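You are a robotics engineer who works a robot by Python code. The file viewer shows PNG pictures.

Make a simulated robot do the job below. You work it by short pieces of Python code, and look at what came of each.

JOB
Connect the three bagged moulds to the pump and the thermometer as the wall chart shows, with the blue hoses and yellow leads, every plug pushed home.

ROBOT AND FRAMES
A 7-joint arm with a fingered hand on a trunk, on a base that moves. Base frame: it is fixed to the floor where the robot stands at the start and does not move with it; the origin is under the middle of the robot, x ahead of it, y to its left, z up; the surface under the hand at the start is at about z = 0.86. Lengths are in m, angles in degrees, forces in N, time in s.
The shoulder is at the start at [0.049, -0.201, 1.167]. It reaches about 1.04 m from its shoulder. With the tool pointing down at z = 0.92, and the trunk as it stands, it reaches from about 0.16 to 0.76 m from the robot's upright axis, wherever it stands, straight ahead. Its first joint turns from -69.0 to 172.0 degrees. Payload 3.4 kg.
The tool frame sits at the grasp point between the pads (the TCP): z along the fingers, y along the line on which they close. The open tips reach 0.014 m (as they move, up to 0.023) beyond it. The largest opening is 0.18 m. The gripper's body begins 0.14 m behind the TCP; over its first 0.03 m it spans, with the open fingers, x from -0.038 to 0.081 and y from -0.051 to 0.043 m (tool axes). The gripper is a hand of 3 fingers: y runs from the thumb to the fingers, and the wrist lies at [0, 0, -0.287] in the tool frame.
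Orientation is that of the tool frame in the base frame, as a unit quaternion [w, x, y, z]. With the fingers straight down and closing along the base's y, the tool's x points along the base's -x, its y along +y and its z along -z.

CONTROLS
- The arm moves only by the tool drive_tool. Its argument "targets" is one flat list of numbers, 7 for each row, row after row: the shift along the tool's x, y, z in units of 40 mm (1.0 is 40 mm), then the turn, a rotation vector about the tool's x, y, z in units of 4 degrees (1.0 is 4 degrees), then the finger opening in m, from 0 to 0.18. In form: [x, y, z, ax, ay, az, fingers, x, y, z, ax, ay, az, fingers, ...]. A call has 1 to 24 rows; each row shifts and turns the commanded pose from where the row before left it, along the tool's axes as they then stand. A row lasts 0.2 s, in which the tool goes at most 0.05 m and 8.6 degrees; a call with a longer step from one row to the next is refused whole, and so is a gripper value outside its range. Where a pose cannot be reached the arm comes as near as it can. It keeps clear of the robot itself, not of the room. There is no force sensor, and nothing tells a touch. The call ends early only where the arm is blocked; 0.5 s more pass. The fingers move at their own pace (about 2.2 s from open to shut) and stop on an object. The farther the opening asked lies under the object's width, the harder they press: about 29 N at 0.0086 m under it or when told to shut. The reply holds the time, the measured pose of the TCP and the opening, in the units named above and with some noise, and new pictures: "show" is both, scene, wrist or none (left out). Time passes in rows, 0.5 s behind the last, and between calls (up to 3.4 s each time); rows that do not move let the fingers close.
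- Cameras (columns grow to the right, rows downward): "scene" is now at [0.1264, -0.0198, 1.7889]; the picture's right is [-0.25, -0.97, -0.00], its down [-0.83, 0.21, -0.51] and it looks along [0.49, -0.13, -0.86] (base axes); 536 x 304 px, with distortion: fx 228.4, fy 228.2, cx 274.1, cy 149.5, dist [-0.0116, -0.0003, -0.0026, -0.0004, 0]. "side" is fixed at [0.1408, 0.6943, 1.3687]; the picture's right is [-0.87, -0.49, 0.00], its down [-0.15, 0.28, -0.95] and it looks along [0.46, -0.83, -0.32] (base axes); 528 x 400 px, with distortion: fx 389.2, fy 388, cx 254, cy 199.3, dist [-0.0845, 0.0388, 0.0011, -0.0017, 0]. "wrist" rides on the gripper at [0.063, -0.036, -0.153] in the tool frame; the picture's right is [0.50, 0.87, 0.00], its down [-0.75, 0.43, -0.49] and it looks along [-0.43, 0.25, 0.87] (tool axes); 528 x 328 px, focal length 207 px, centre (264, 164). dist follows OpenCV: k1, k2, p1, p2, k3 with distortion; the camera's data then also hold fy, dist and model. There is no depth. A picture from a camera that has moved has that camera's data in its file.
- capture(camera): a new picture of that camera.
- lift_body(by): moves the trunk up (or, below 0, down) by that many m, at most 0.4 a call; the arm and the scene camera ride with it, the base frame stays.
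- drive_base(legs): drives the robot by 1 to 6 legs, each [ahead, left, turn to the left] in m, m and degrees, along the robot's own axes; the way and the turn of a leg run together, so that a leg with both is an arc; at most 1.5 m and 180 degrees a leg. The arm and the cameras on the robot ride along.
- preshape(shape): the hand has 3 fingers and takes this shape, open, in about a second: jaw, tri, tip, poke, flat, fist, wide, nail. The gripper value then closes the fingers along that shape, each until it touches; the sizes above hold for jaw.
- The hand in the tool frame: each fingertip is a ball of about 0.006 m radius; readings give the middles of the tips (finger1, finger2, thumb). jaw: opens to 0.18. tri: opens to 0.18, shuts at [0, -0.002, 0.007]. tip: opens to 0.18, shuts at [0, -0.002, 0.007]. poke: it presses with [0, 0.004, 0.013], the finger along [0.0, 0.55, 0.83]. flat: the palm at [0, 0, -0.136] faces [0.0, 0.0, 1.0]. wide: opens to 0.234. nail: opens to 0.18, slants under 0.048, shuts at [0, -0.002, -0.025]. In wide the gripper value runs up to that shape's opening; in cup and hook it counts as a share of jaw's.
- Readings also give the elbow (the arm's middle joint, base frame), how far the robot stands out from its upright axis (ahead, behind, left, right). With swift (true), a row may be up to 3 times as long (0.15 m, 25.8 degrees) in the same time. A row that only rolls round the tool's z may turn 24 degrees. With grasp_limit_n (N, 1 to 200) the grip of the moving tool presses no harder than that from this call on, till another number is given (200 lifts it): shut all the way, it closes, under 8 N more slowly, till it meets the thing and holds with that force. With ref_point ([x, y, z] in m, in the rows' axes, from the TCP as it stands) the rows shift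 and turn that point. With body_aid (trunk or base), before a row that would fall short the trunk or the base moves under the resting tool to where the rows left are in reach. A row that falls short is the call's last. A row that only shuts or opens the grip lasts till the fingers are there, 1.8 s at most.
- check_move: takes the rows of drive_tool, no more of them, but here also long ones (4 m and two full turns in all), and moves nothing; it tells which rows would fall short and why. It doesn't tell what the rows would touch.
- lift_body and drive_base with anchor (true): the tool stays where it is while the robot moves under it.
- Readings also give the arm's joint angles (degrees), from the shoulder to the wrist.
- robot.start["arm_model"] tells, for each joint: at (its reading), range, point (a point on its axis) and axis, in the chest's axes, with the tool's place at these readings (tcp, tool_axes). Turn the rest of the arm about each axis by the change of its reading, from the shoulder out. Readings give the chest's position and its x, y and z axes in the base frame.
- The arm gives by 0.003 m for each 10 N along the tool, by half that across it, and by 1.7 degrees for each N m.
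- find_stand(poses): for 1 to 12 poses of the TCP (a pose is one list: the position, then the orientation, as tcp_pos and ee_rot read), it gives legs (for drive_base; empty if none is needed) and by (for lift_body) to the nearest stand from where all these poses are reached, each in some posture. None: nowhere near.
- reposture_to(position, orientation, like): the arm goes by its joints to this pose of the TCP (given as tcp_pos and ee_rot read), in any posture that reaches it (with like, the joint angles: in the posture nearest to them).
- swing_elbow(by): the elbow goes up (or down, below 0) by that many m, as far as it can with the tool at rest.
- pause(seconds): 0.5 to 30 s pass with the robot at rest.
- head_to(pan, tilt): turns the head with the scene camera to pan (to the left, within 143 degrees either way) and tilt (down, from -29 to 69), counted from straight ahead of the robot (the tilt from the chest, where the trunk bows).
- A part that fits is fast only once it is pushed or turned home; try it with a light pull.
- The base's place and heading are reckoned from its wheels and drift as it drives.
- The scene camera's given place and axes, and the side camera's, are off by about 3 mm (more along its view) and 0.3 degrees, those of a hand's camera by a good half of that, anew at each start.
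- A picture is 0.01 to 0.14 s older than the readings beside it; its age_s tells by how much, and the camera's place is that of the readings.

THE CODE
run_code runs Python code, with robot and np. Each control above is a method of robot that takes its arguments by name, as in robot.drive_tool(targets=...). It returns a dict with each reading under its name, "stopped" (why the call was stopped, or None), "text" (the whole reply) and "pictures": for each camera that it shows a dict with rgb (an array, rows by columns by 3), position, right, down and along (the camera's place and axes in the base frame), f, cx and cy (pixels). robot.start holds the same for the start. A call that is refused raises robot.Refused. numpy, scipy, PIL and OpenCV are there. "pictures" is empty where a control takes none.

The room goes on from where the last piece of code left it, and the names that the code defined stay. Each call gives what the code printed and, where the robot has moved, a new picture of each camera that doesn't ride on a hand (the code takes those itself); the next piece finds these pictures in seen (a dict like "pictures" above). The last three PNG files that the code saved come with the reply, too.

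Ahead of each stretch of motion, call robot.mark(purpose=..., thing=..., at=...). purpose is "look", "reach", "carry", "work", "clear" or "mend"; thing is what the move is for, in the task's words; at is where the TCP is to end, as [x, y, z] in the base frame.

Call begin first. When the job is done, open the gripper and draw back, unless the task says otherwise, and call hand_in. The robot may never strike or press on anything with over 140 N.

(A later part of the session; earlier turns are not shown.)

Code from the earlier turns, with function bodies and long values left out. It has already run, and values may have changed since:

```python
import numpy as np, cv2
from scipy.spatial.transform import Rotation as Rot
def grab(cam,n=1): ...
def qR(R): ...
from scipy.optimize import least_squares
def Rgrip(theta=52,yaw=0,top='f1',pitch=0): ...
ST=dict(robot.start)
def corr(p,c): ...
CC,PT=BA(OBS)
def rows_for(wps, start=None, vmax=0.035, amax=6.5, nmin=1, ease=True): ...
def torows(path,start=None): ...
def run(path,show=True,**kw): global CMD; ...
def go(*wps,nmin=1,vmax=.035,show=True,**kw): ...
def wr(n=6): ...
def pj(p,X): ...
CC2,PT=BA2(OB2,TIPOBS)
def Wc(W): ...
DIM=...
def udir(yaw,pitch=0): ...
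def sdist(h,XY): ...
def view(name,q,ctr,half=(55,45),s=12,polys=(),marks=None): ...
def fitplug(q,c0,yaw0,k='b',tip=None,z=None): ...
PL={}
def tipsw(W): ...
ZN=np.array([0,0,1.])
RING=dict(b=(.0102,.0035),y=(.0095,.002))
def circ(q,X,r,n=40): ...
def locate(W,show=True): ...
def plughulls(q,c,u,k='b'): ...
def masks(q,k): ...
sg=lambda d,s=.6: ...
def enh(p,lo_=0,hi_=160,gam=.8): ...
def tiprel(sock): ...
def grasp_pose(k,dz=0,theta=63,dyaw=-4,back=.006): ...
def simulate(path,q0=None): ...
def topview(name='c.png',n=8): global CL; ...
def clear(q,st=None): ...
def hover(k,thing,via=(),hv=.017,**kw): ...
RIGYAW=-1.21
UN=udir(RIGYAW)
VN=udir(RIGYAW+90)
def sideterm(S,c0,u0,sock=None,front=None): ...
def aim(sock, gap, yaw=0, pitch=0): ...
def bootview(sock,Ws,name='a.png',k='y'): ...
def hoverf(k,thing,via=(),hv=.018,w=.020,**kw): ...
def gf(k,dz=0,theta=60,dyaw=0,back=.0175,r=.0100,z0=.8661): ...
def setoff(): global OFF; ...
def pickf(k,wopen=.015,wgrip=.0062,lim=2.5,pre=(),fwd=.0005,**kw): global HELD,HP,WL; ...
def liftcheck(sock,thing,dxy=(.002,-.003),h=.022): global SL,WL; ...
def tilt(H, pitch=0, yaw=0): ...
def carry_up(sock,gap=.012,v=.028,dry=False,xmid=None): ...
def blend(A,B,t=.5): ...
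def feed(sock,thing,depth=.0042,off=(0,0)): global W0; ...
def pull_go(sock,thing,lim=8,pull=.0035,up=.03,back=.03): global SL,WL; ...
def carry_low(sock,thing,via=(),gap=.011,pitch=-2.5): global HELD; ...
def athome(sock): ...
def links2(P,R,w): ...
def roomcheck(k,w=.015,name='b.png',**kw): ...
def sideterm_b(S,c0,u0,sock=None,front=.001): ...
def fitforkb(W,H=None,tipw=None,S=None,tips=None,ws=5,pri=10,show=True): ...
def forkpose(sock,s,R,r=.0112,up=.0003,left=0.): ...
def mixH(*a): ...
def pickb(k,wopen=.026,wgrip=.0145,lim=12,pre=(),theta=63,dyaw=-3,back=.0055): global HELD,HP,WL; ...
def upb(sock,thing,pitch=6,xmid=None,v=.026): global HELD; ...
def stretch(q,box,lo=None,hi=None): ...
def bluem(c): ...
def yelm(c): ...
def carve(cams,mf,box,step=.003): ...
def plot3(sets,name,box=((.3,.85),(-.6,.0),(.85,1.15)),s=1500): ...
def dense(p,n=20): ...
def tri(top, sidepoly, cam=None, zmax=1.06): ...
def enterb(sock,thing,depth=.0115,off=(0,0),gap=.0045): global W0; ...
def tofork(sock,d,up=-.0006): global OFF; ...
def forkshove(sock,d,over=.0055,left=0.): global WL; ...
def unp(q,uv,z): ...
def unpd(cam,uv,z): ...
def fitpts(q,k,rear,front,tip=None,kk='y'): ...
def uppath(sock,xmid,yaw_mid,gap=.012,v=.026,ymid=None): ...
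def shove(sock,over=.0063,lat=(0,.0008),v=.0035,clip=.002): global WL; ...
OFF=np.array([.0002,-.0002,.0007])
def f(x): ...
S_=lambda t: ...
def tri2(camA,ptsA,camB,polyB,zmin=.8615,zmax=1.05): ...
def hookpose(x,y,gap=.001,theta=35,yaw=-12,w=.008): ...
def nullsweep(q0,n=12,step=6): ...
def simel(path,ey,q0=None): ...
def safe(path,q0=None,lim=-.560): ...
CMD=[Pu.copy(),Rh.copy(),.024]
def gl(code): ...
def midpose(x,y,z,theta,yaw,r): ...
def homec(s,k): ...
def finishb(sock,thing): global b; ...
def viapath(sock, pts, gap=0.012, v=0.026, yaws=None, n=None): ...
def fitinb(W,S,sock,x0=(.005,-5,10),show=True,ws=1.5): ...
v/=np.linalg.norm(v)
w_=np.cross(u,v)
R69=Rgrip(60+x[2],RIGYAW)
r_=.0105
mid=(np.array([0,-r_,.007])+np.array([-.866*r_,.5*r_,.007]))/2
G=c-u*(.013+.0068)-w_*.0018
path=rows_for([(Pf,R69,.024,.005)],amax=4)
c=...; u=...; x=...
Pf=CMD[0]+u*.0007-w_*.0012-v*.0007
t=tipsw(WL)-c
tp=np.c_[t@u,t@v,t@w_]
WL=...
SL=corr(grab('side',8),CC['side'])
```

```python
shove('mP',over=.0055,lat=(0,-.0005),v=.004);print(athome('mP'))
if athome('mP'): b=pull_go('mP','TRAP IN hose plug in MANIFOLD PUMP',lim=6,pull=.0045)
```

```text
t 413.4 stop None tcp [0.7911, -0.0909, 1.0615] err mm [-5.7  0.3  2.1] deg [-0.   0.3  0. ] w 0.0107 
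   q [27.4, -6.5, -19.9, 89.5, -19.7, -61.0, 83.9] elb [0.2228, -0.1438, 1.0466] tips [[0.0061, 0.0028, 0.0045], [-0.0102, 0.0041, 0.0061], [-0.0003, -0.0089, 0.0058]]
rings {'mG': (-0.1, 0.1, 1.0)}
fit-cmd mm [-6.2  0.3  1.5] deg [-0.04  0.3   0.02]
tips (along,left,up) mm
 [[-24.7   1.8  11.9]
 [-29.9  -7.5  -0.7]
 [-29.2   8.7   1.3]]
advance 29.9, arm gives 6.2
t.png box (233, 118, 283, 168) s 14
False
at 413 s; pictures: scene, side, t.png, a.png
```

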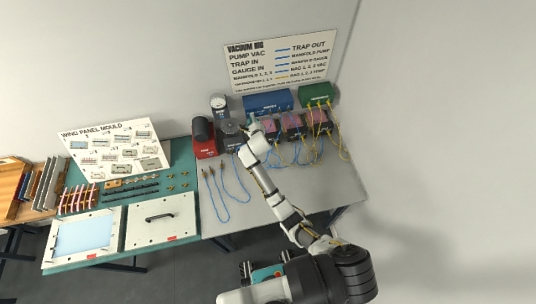

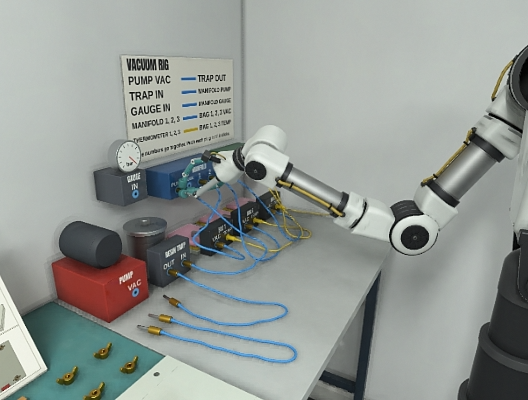

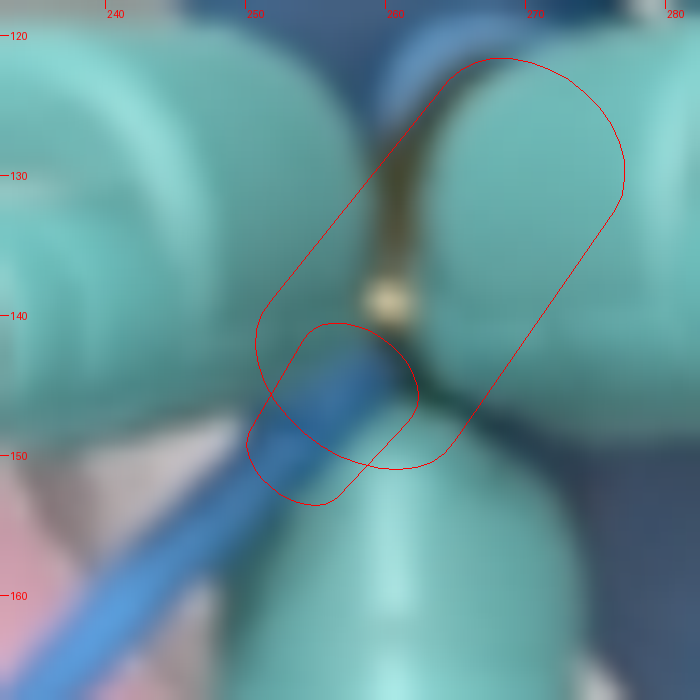

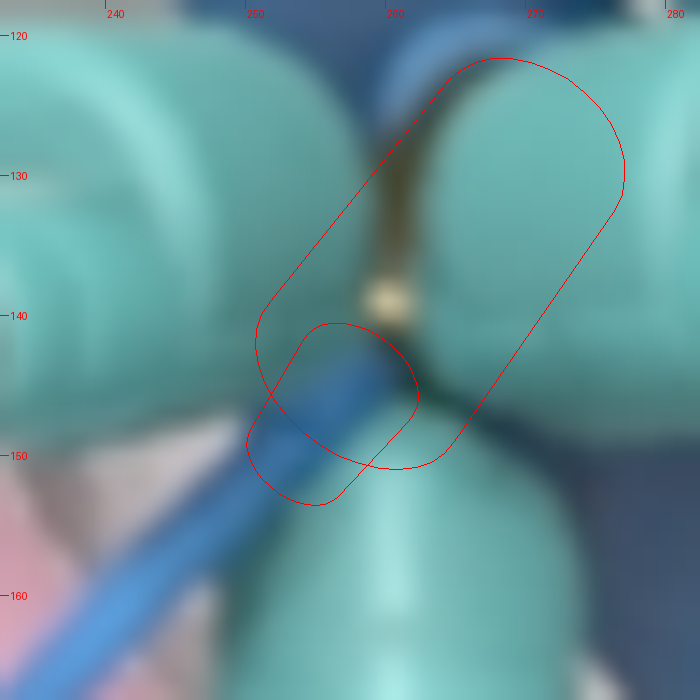

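```python
b=pull_go('mP','TRAP IN hose plug in MANIFOLD PUMP',lim=6,pull=.0045)
```

```text
pull: hand moved -3.0, arm gives 1.5
rings {'mG': (-0.1, -0.1, 1.01)}
fit-cmd mm [ 0.9 -0.7 -0.5] deg [-0.19  0.16  0.01]
depth mm wrist 30.8 side 24.8 | tips along [-19.5 -33.1 -33. ]
b.png box (222, 93, 312, 169) s 12
c.png box (158, 171, 214, 207) s 18
t.png box (235, 116, 285, 166) s 14
t.png box (236, 115, 286, 165) s 14
at 416 s; pictures: scene, side, c.png, t.png, a.png
```

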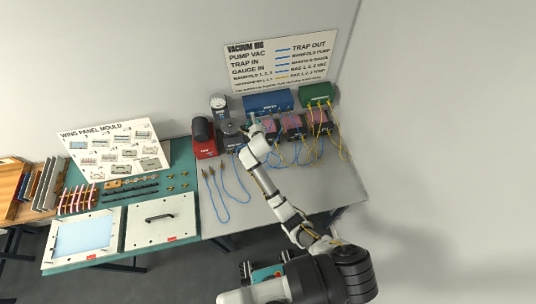

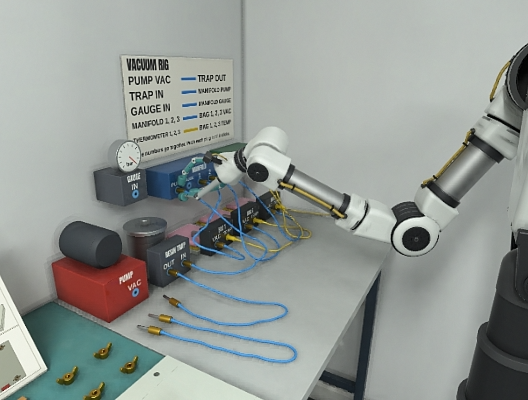

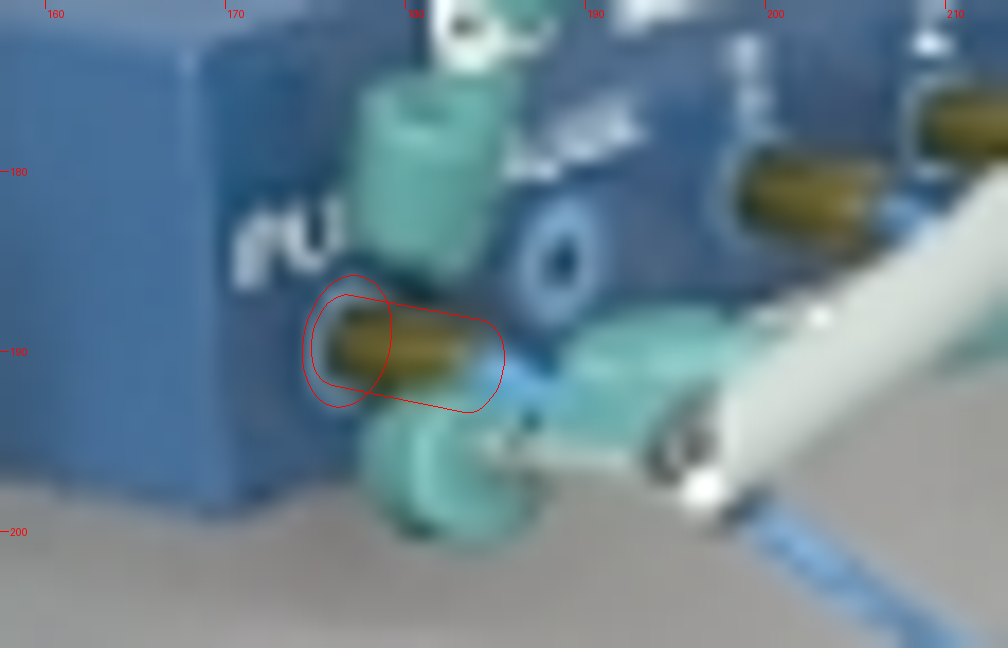

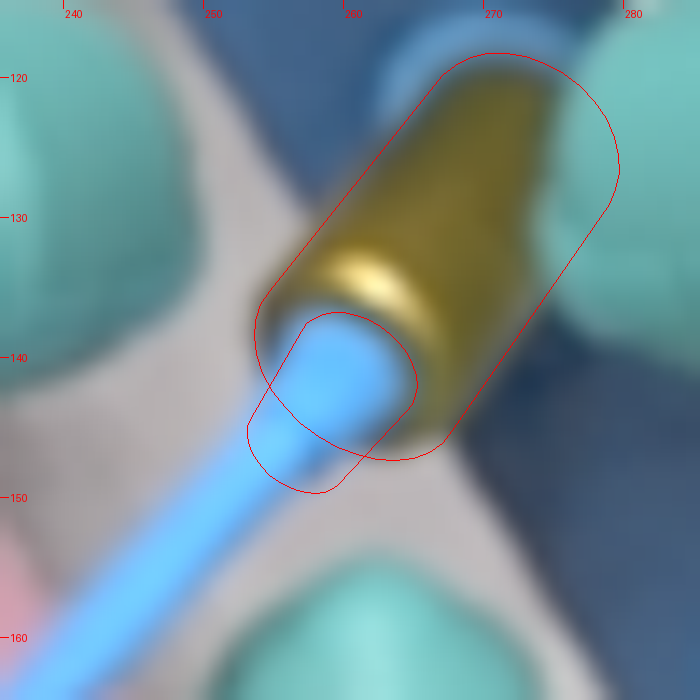

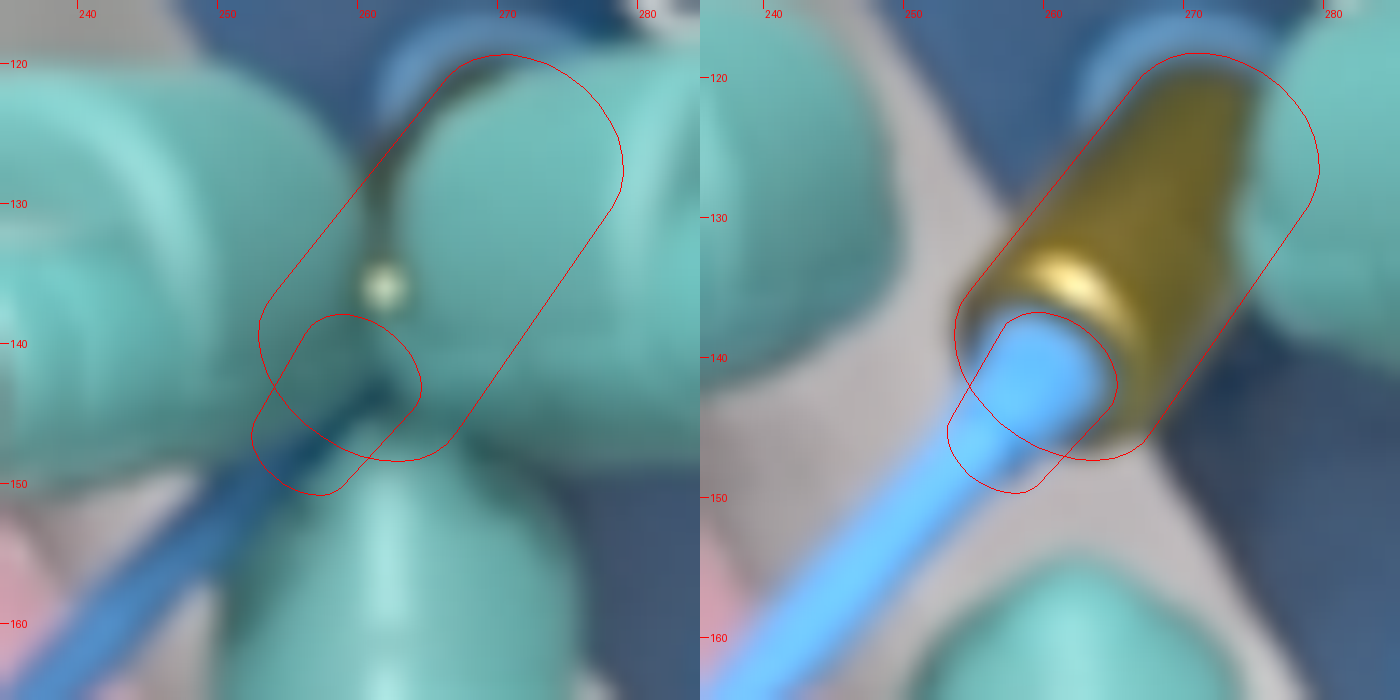

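```python
topview('c.png');PL['A0']=(np.array([.634,.2235,.8671]),12.);PL['A1']=(np.array([.6415,.1814,.8671]),11.);PL['B0']=(np.array([.6637,.1249,.8671]),-10.)
for k in ('A0','A1','B0'):
    try: print(k,fitplug(SL,*PL[k],k='b'))
    except Exception as e: print(k,e)
view('a.png',SL,(215,305),(95,60),8,polys=sum([plughulls(SL,PL[k][0],udir(PL[k][1]),'b')[:2] for k in ('A0','A1','B0')],[]))
Pg,Rg=grasp_pose('A1',dz=.017,dyaw=-3)
wps=list(b)+[(np.array([.68,-.06,1.09]),Rgrip(61,2),.026),(np.array([.62,.06,1.04]),Rgrip(62,5),.026),(np.array([.62,.16,.95]),Rg,.026),(Pg+[0,0,.02],Rg,.026),(Pg,Rg,.026,.015)]
path=rows_for(wps);print(len(path));safe(path);print(robot.check_move(targets=torows(path))['text'][:500])
def quat(R): x=Rot.from_matrix(R).as_quat();return [float(x[3]),*map(float,x[:3])]
poses=[list(map(float,grasp_pose(k)[0]))+quat(grasp_pose(k)[1]) for k in ('A0','A1','B0')]+[list(map(float,PT[s]-UN*.03+[0,0,.007]))+quat(Rgrip(60,RIGYAW)) for s in ('gauge','pump','mG')]
print(robot.find_stand(poses=poses)['text'])
```

```text
A0 (array([0.6342, 0.2219, 0.8671]), np.float64(10.664428513402601))
A1 (array([0.6421, 0.1805, 0.8671]), np.float64(10.237592994282565))
B0 (array([0.6651, 0.1231, 0.8671]), np.float64(-10.245338766199724))
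a.png box (120, 245, 310, 365) s 8
17
pred {'low': 0.055, 'ymin': -0.139, 'elbow': array([ 0.09, -0.07,  1.01]), 'q': array([  7., -17., -40.,  72., -58., -42., 118.])} min y -0.221 low 0.055
every row is in reach
fingertips at the last pose, as now bent (base frame): [[0.648, 0.181, 0.905], [0.638, 0.163, 0.88], [0.634, 0.194, 0.88]]
legs: []
by: -0.1
at 416 s; pictures: scene, side, c.png, a.png
```

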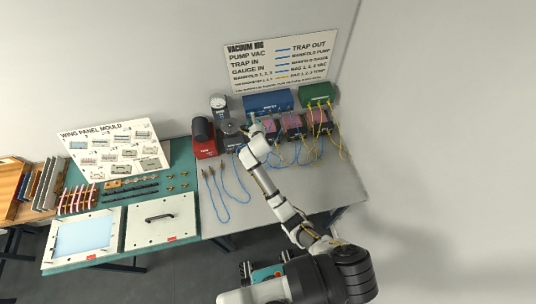

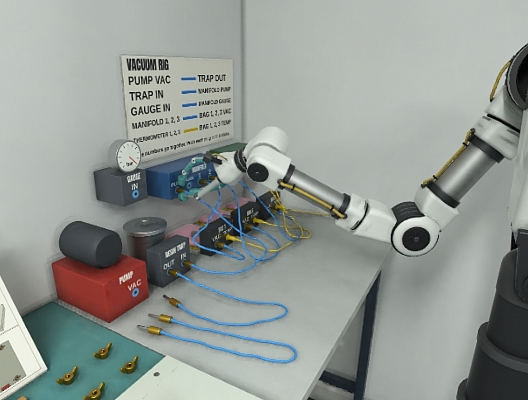

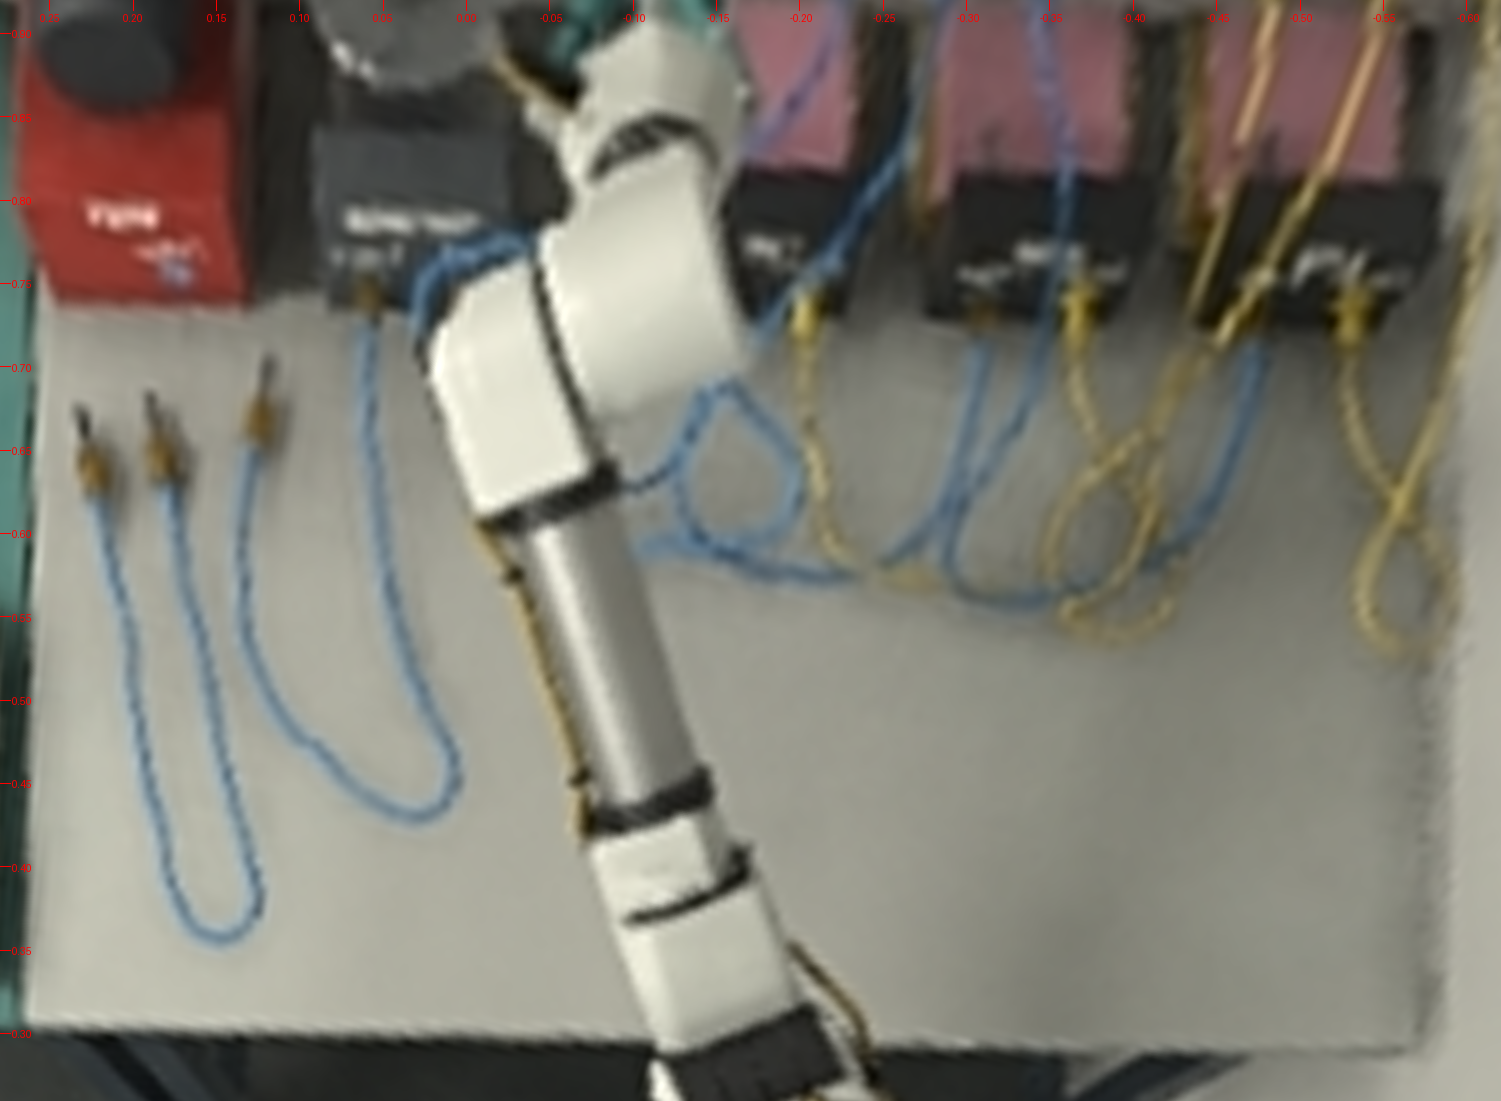

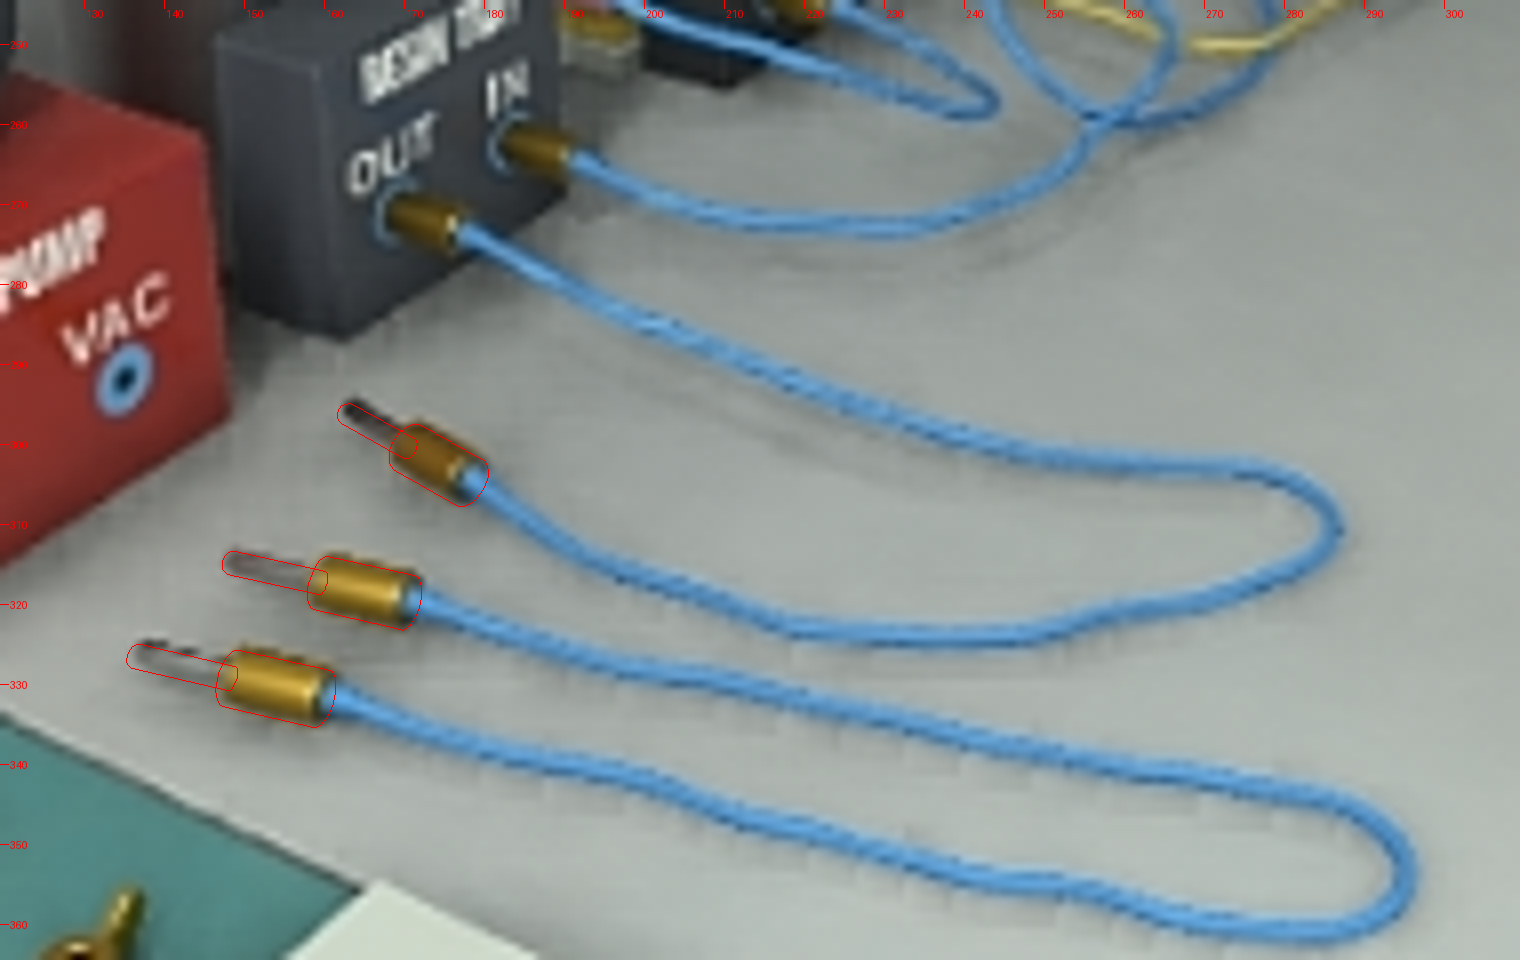

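```python
for nm,p in zip(('A0','A1','B0','gauge','pump','mG'),poses): print(nm,robot.find_stand(poses=[p])['text'].replace('\n',' '))
def longcheck(wps):
    r=robot.check_move(targets=torows([(w[0],w[1],.02) for w in wps]));print(r['text'][:420].replace('\n',' | '))
base=[w[:3] for w in wps]
for nm,(P,R) in (('A1',grasp_pose('A1')),('A0',grasp_pose('A0')),('A0 yaw40',(grasp_pose('A0')[0],Rgrip(63,40))),('pump',(PT['pump']-UN*.025+[0,0,.007],Rgrip(60,RIGYAW))),('B0',grasp_pose('B0')),('gauge',(PT['gauge']-UN*.025+[0,0,.007],Rgrip(60,RIGYAW)))):
    print(nm,clear(simulate(rows_for(base+[(P,R,.02)]))[-1]));longcheck(base+[(P,R)])
print(unpd(SL,[(133,358),(102,353),(130,368)],.875).round(3))
```

```text
A0 legs: [] by: -0.1
A1 legs: [] by: -0.1
B0 legs: [] by: -0.1
gauge legs: [] by: 0.0
pump legs: [] by: -0.2
mG legs: [] by: 0.0
A1 {'low': 0.036, 'ymin': -0.138, 'elbow': array([ 0.09, -0.07,  1.01]), 'q': array([  8., -17., -40.,  68., -61., -41., 123.])}
every row is in reach | fingertips at the last pose, as now bent (base frame): [[0.648, 0.181, 0.887], [0.638, 0.163, 0.863], [0.634, 0.194, 0.863]]
A0 {'low': 0.035, 'ymin': -0.117, 'elbow': array([ 0.1 , -0.05,  1.02]), 'q': array([  9., -21., -42.,  63., -65., -42., 128.])}
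every row is in reach | fingertips at the last pose, as now bent (base frame): [[0.641, 0.223, 0.887], [0.631, 0.205, 0.863], [0.626, 0.236, 0.863]]
A0 yaw40 {'low': 0.062, 'ymin': -0.258, 'elbow': array([ 0.16, -0.19,  1.01]), 'q': array([ 19.,   2., -55.,  81.,  -9., -30.,  88.])}
every row is in reach | fingertips at the last pose, as now bent (base frame): [[0.637, 0.231, 0.887], [0.638, 0.21, 0.863], [0.618, 0.234, 0.863]]
pump {'low': 0.077, 'ymin': -0.099, 'elbow': array([ 0.17, -0.03,  1.06]), 'q': array([ 21., -24., -34.,  54., -59., -47., 126.])}
every row is in reach | fingertips at the last pose, as now bent (base frame): [[0.729, 0.169, 0.915], [0.714, 0.153, 0.891], [0.715, 0.184, 0.891]]
B0 {'low': 0.033, 'ymin': -0.102, 'elbow': array([ 0.13, -0.03,  1.04]), 'q': array([ 13., -23., -35.,  55., -75., -56., 143.])}
every row is in reach | fingertips at the last pose, as now bent (base frame): [[0.67, 0.122, 0.887], [0.654, 0.109, 0.863], [0.662, 0.14, 0.863]]
gauge {'low': 0.285, 'ymin': -0.126, 'elbow': array([ 0.24, -0.06,  1.09]), 'q': array([ 34., -20., -25.,  75., -33., -62.,  94.])}
every row is in reach | fingertips at the last pose, as now bent (base frame): [[0.817, 0.057, 1.101], [0.803, 0.041, 1.077], [0.804, 0.073, 1.078]]
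[[0.605 0.31  0.875]
 [0.663 0.329 0.875]
 [0.591 0.331 0.875]]
at 416 s; pictures: scene, side
```

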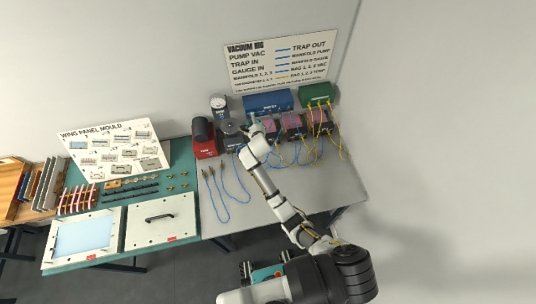

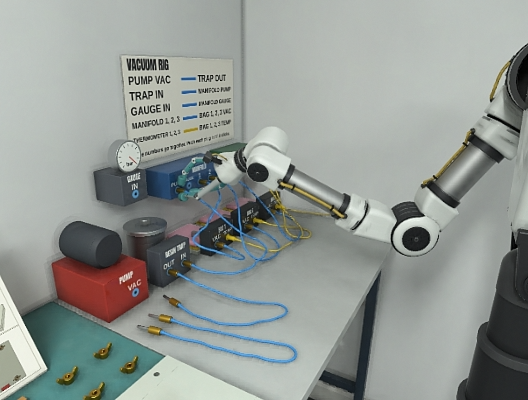

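```python
PL['A1']=(np.array([.6418,.181,.8671]),10.5);PL['A0']=(np.array([.634,.2227,.8671]),11.)
Rg=grasp_pose('A1',dyaw=-3)[1]
via=list(b)+[(np.array([.69,-.06,1.09]),Rgrip(61,2),.026),(np.array([.63,.06,1.05]),Rgrip(62,5),.026),(np.array([.622,.155,.965]),Rg,.026)]
if hover('A1','gauge hose plug for GAUGE IN',via=via,dyaw=-3):
    setoff();print(clear(ST['joint angles']));roomcheck('A1',w=.026,theta=63,dyaw=-3,back=.0055,r=.0151,z0=.8685)
```

```text
predicted {'low': 0.054, 'ymin': -0.139, 'elbow': array([ 0.09, -0.07,  1.01]), 'q': array([  8., -17., -41.,  72., -58., -43., 119.])} min y -0.221 max j7 119.0
t 419.9 stop None tcp [0.6331, 0.1771, 0.8919] err mm [-0.  -1.8  0.2] deg [-0.2  0.1 -0.2] w 0.0244 
   q [10.9, -12.7, -47.0, 72.2, -53.7, -47.1, 123.5] elb [0.1111, -0.0936, 1.0083] tips [[0.0173, 0.009, 0.0081], [-0.0166, 0.0098, 0.0077], [0.0005, -0.019, 0.0078]]
A1 (array([0.6423, 0.1817, 0.8671]), np.float64(11.26008673727477)) moved mm [0.5 0.7 0. ]
a.png box (194, 94, 304, 178) s 11
OFF [ 0.3255 -0.5105  0.0833]
{'low': 0.051, 'ymin': -0.164, 'elbow': array([ 0.11, -0.09,  1.01]), 'q': array([ 11., -13., -47.,  72., -54., -47., 124.])}
thumb least room 2.4 mm at link point 6 [0.604 0.208 0.871]
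f2 least room -4.6 mm at link point 7 [0.613 0.139 0.868]
b.png box (100, 80, 360, 300) s 5
at 420 s; pictures: scene, side, a.png, b.png
```

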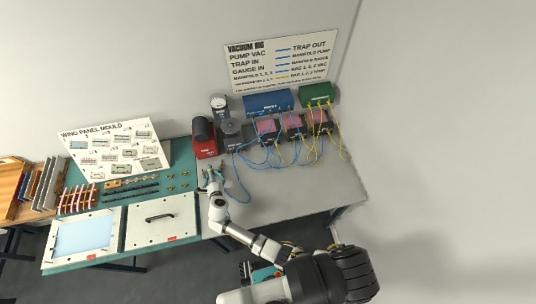

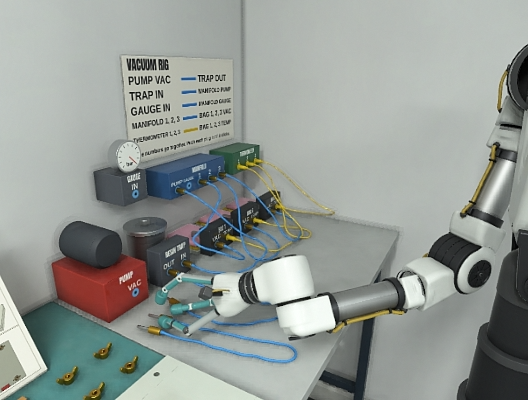

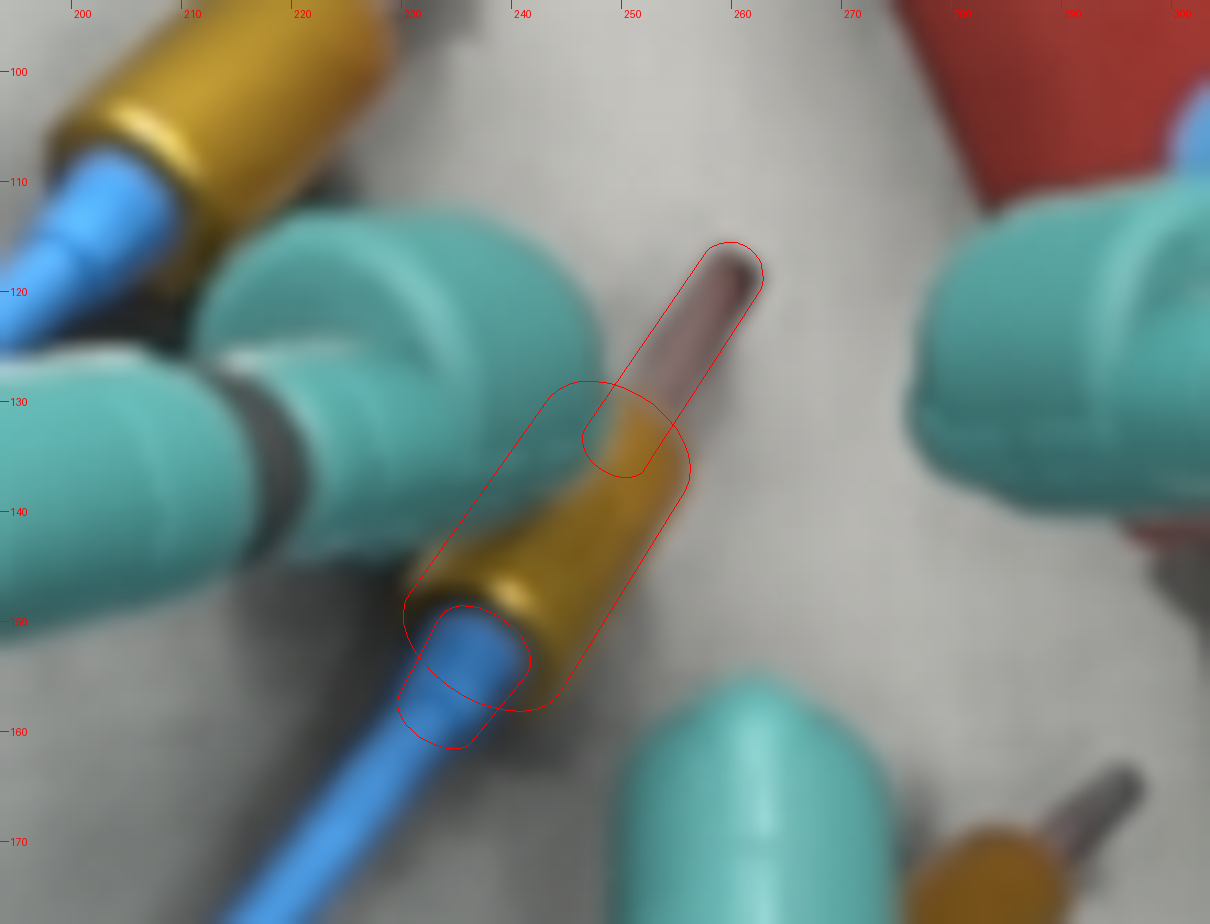

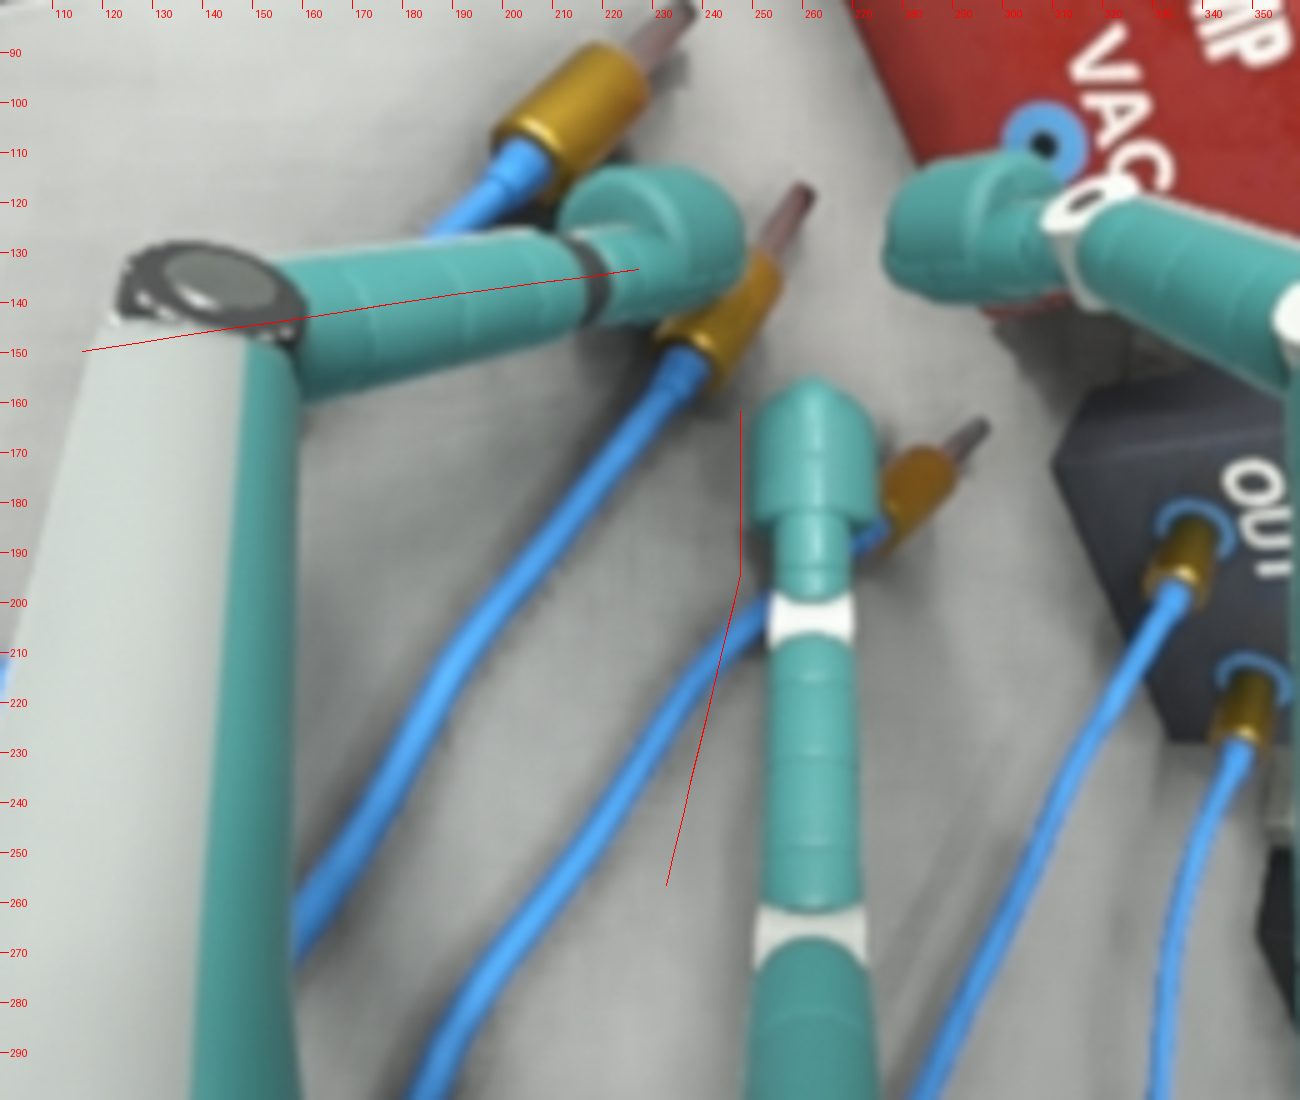

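```python
q=Wc(WL);PL['A0']=fitplug(q,*PL['A0'],k='b');print(PL['A0'])
hb=unp(q,[(270,189),(254,201),(241,215),(228,233),(215,252),(197,277)],.8627);ha=np.r_[unp(q,[(198,118),(186,127)],.864),[[.57,.2085,.8627],[.53,.203,.8627]]];print(ha.round(3))
for th in (63,60,57,54):
  for dy in (-3,-6):
    Pg,Rg=gf('A1',theta=th,dyaw=dy,back=.0055,r=.0151,z0=.8678);o=[]
    for (L,rad),h in zip(links2(Pg+OFF,Rg,.024),(ha,hb)):
        H_=np.concatenate([np.linspace(h[i],h[i+1],12) for i in range(len(h)-1)]);L=np.concatenate([np.linspace(L[i],L[i+1],4) for i in range(len(L)-1)]);o.append(round(float(np.linalg.norm(L[:,None]-H_[None],axis=2).min()*1e3),1))
    print(th,dy,'axis distances',o)
```

```text
(array([0.6344, 0.2234, 0.8671]), np.float64(11.08555495027536))
[[0.614 0.22  0.864]
 [0.601 0.218 0.864]
 [0.57  0.208 0.863]
 [0.53  0.203 0.863]]
63 -3 axis distances [9.6, 7.7]
63 -6 axis distances [9.1, 8.3]
60 -3 axis distances [11.6, 9.4]
60 -6 axis distances [11.0, 10.1]
57 -3 axis distances [13.5, 11.0]
57 -6 axis distances [12.9, 11.6]
54 -3 axis distances [15.2, 12.4]
54 -6 axis distances [14.6, 13.1]
at 420 s; pictures: none, as the robot has not moved
```

```python
ok=pickb('A1',wopen=.0245,theta=58,dyaw=-3.5);print(ok)
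```

```text
t 421.1 stop None tcp [0.6354, 0.1793, 0.8777] err mm [ 0.7 -1.6  0.4] deg [-0.  -0.2  0. ] w 0.0224 
   q [13.2, -13.0, -48.0, 72.0, -45.4, -50.6, 118.8] elb [0.1249, -0.0902, 1.0154] tips [[0.0166, 0.0088, 0.0085], [-0.0157, 0.0095, 0.0069], [0.0, -0.0176, 0.0073]]
t 422.6 stop None tcp [0.6351, 0.1797, 0.877] err mm [ 0.4 -1.2  0.7] deg [-0.  -0.1 -0. ] w 0.016 
   q [13.2, -12.9, -48.0, 71.8, -45.5, -50.4, 119.0] elb [0.1256, -0.0911, 1.0141] tips [[0.0062, 0.0042, 0.0056], [-0.01, 0.0094, 0.0063], [0.0004, -0.0122, 0.0066]]
A1 (array([0.6433, 0.1796, 0.8671]), np.float64(14.155969306164206)) moved mm [ 1.  -2.1  0. ]
a.png box (209, 95, 319, 179) s 11
rings {'pump': (-0.0, 0.1, 1.01)}
fit-cmd mm [ 0.5 -0.6  0.3] deg [-0.01 -0.03  0.06]
along [ 0.9 -5.9 -3.9] left [  1.1 -10.8  13.1] z [880.  869.9 868.2]
a.png box (225, 100, 305, 170) s 12
held c [-4.3 -0.4 11.7] [0.511 0.168 0.843]
True
at 423 s; pictures: scene, side, a.png
```

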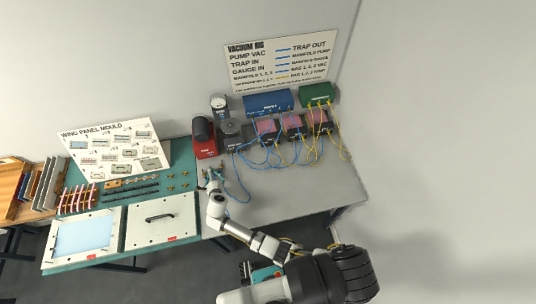

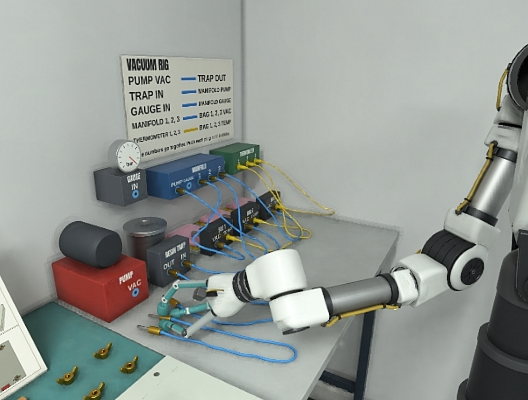

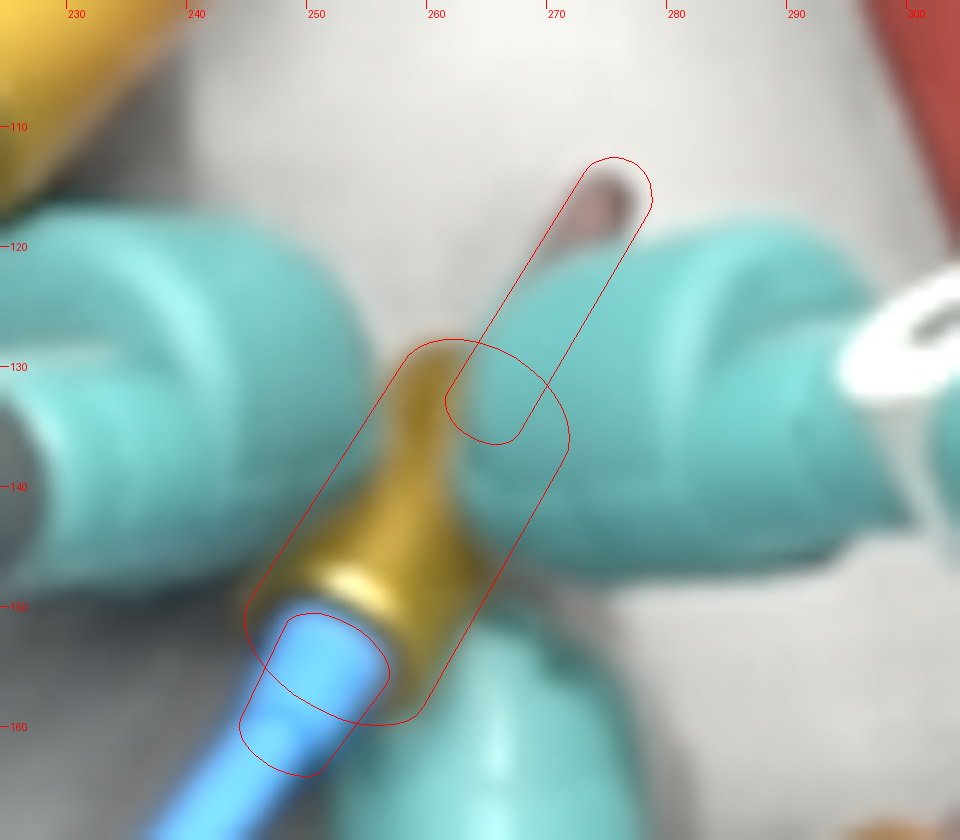

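```python
print(upb('gauge','gauge hose plug to GAUGE IN',pitch=0,xmid=.63,v=.028))
```

```text
13 rows {'low': 0.288, 'ymin': -0.13, 'elbow': array([ 0.24, -0.06,  1.08]), 'q': array([ 33., -19., -32.,  78., -36., -72., 103.])} min y -0.157 max j7 115.0
path [[0.635, 0.177, 0.904], [0.638, 0.159, 0.957], [0.648, 0.139, 1.008], [0.67, 0.113, 1.052], [0.707, 0.084, 1.081], [0.747, 0.062, 1.09], [0.764, 0.061, 1.092]]
t 427.4 stop None tcp [0.7636, 0.0597, 1.0916] err mm [ 0.  -1.6 -0.2] deg [-0.   0.2 -0.3] w 0.014 
   q [37.2, -11.6, -41.7, 79.6, -28.0, -77.1, 110.5] elb [0.2634, -0.0986, 1.0879] tips [[0.0091, 0.0049, 0.0075], [-0.0112, 0.0091, 0.0067], [0.0004, -0.0125, 0.0067]]
rings {'mG': (0.1, -0.1, 1.0), 'pump': (-0.0, 0.1, 1.0)}
fit-cmd mm [ 0.4 -0.3  0.3] deg [-0.02  0.1  -0.09]
held dx mm [-0.3  1.   0.5] yaw,pitch [-0.5 10.8] tipdist [12.8 12.4 12.3] tool c [-3.6 -1.2 11.1] u [0.634 0.252 0.731]
tip-socket mm: along -12.7 left 0.6 up 8.6 | yaw -0.6 pitch 10.6
b.png box (228, 98, 308, 168) s 14
c.png box (116, 175, 172, 211) s 20
a.png box (259, 106, 295, 136) s 26
True
at 428 s; pictures: scene, side, b.png, c.png, a.png
```

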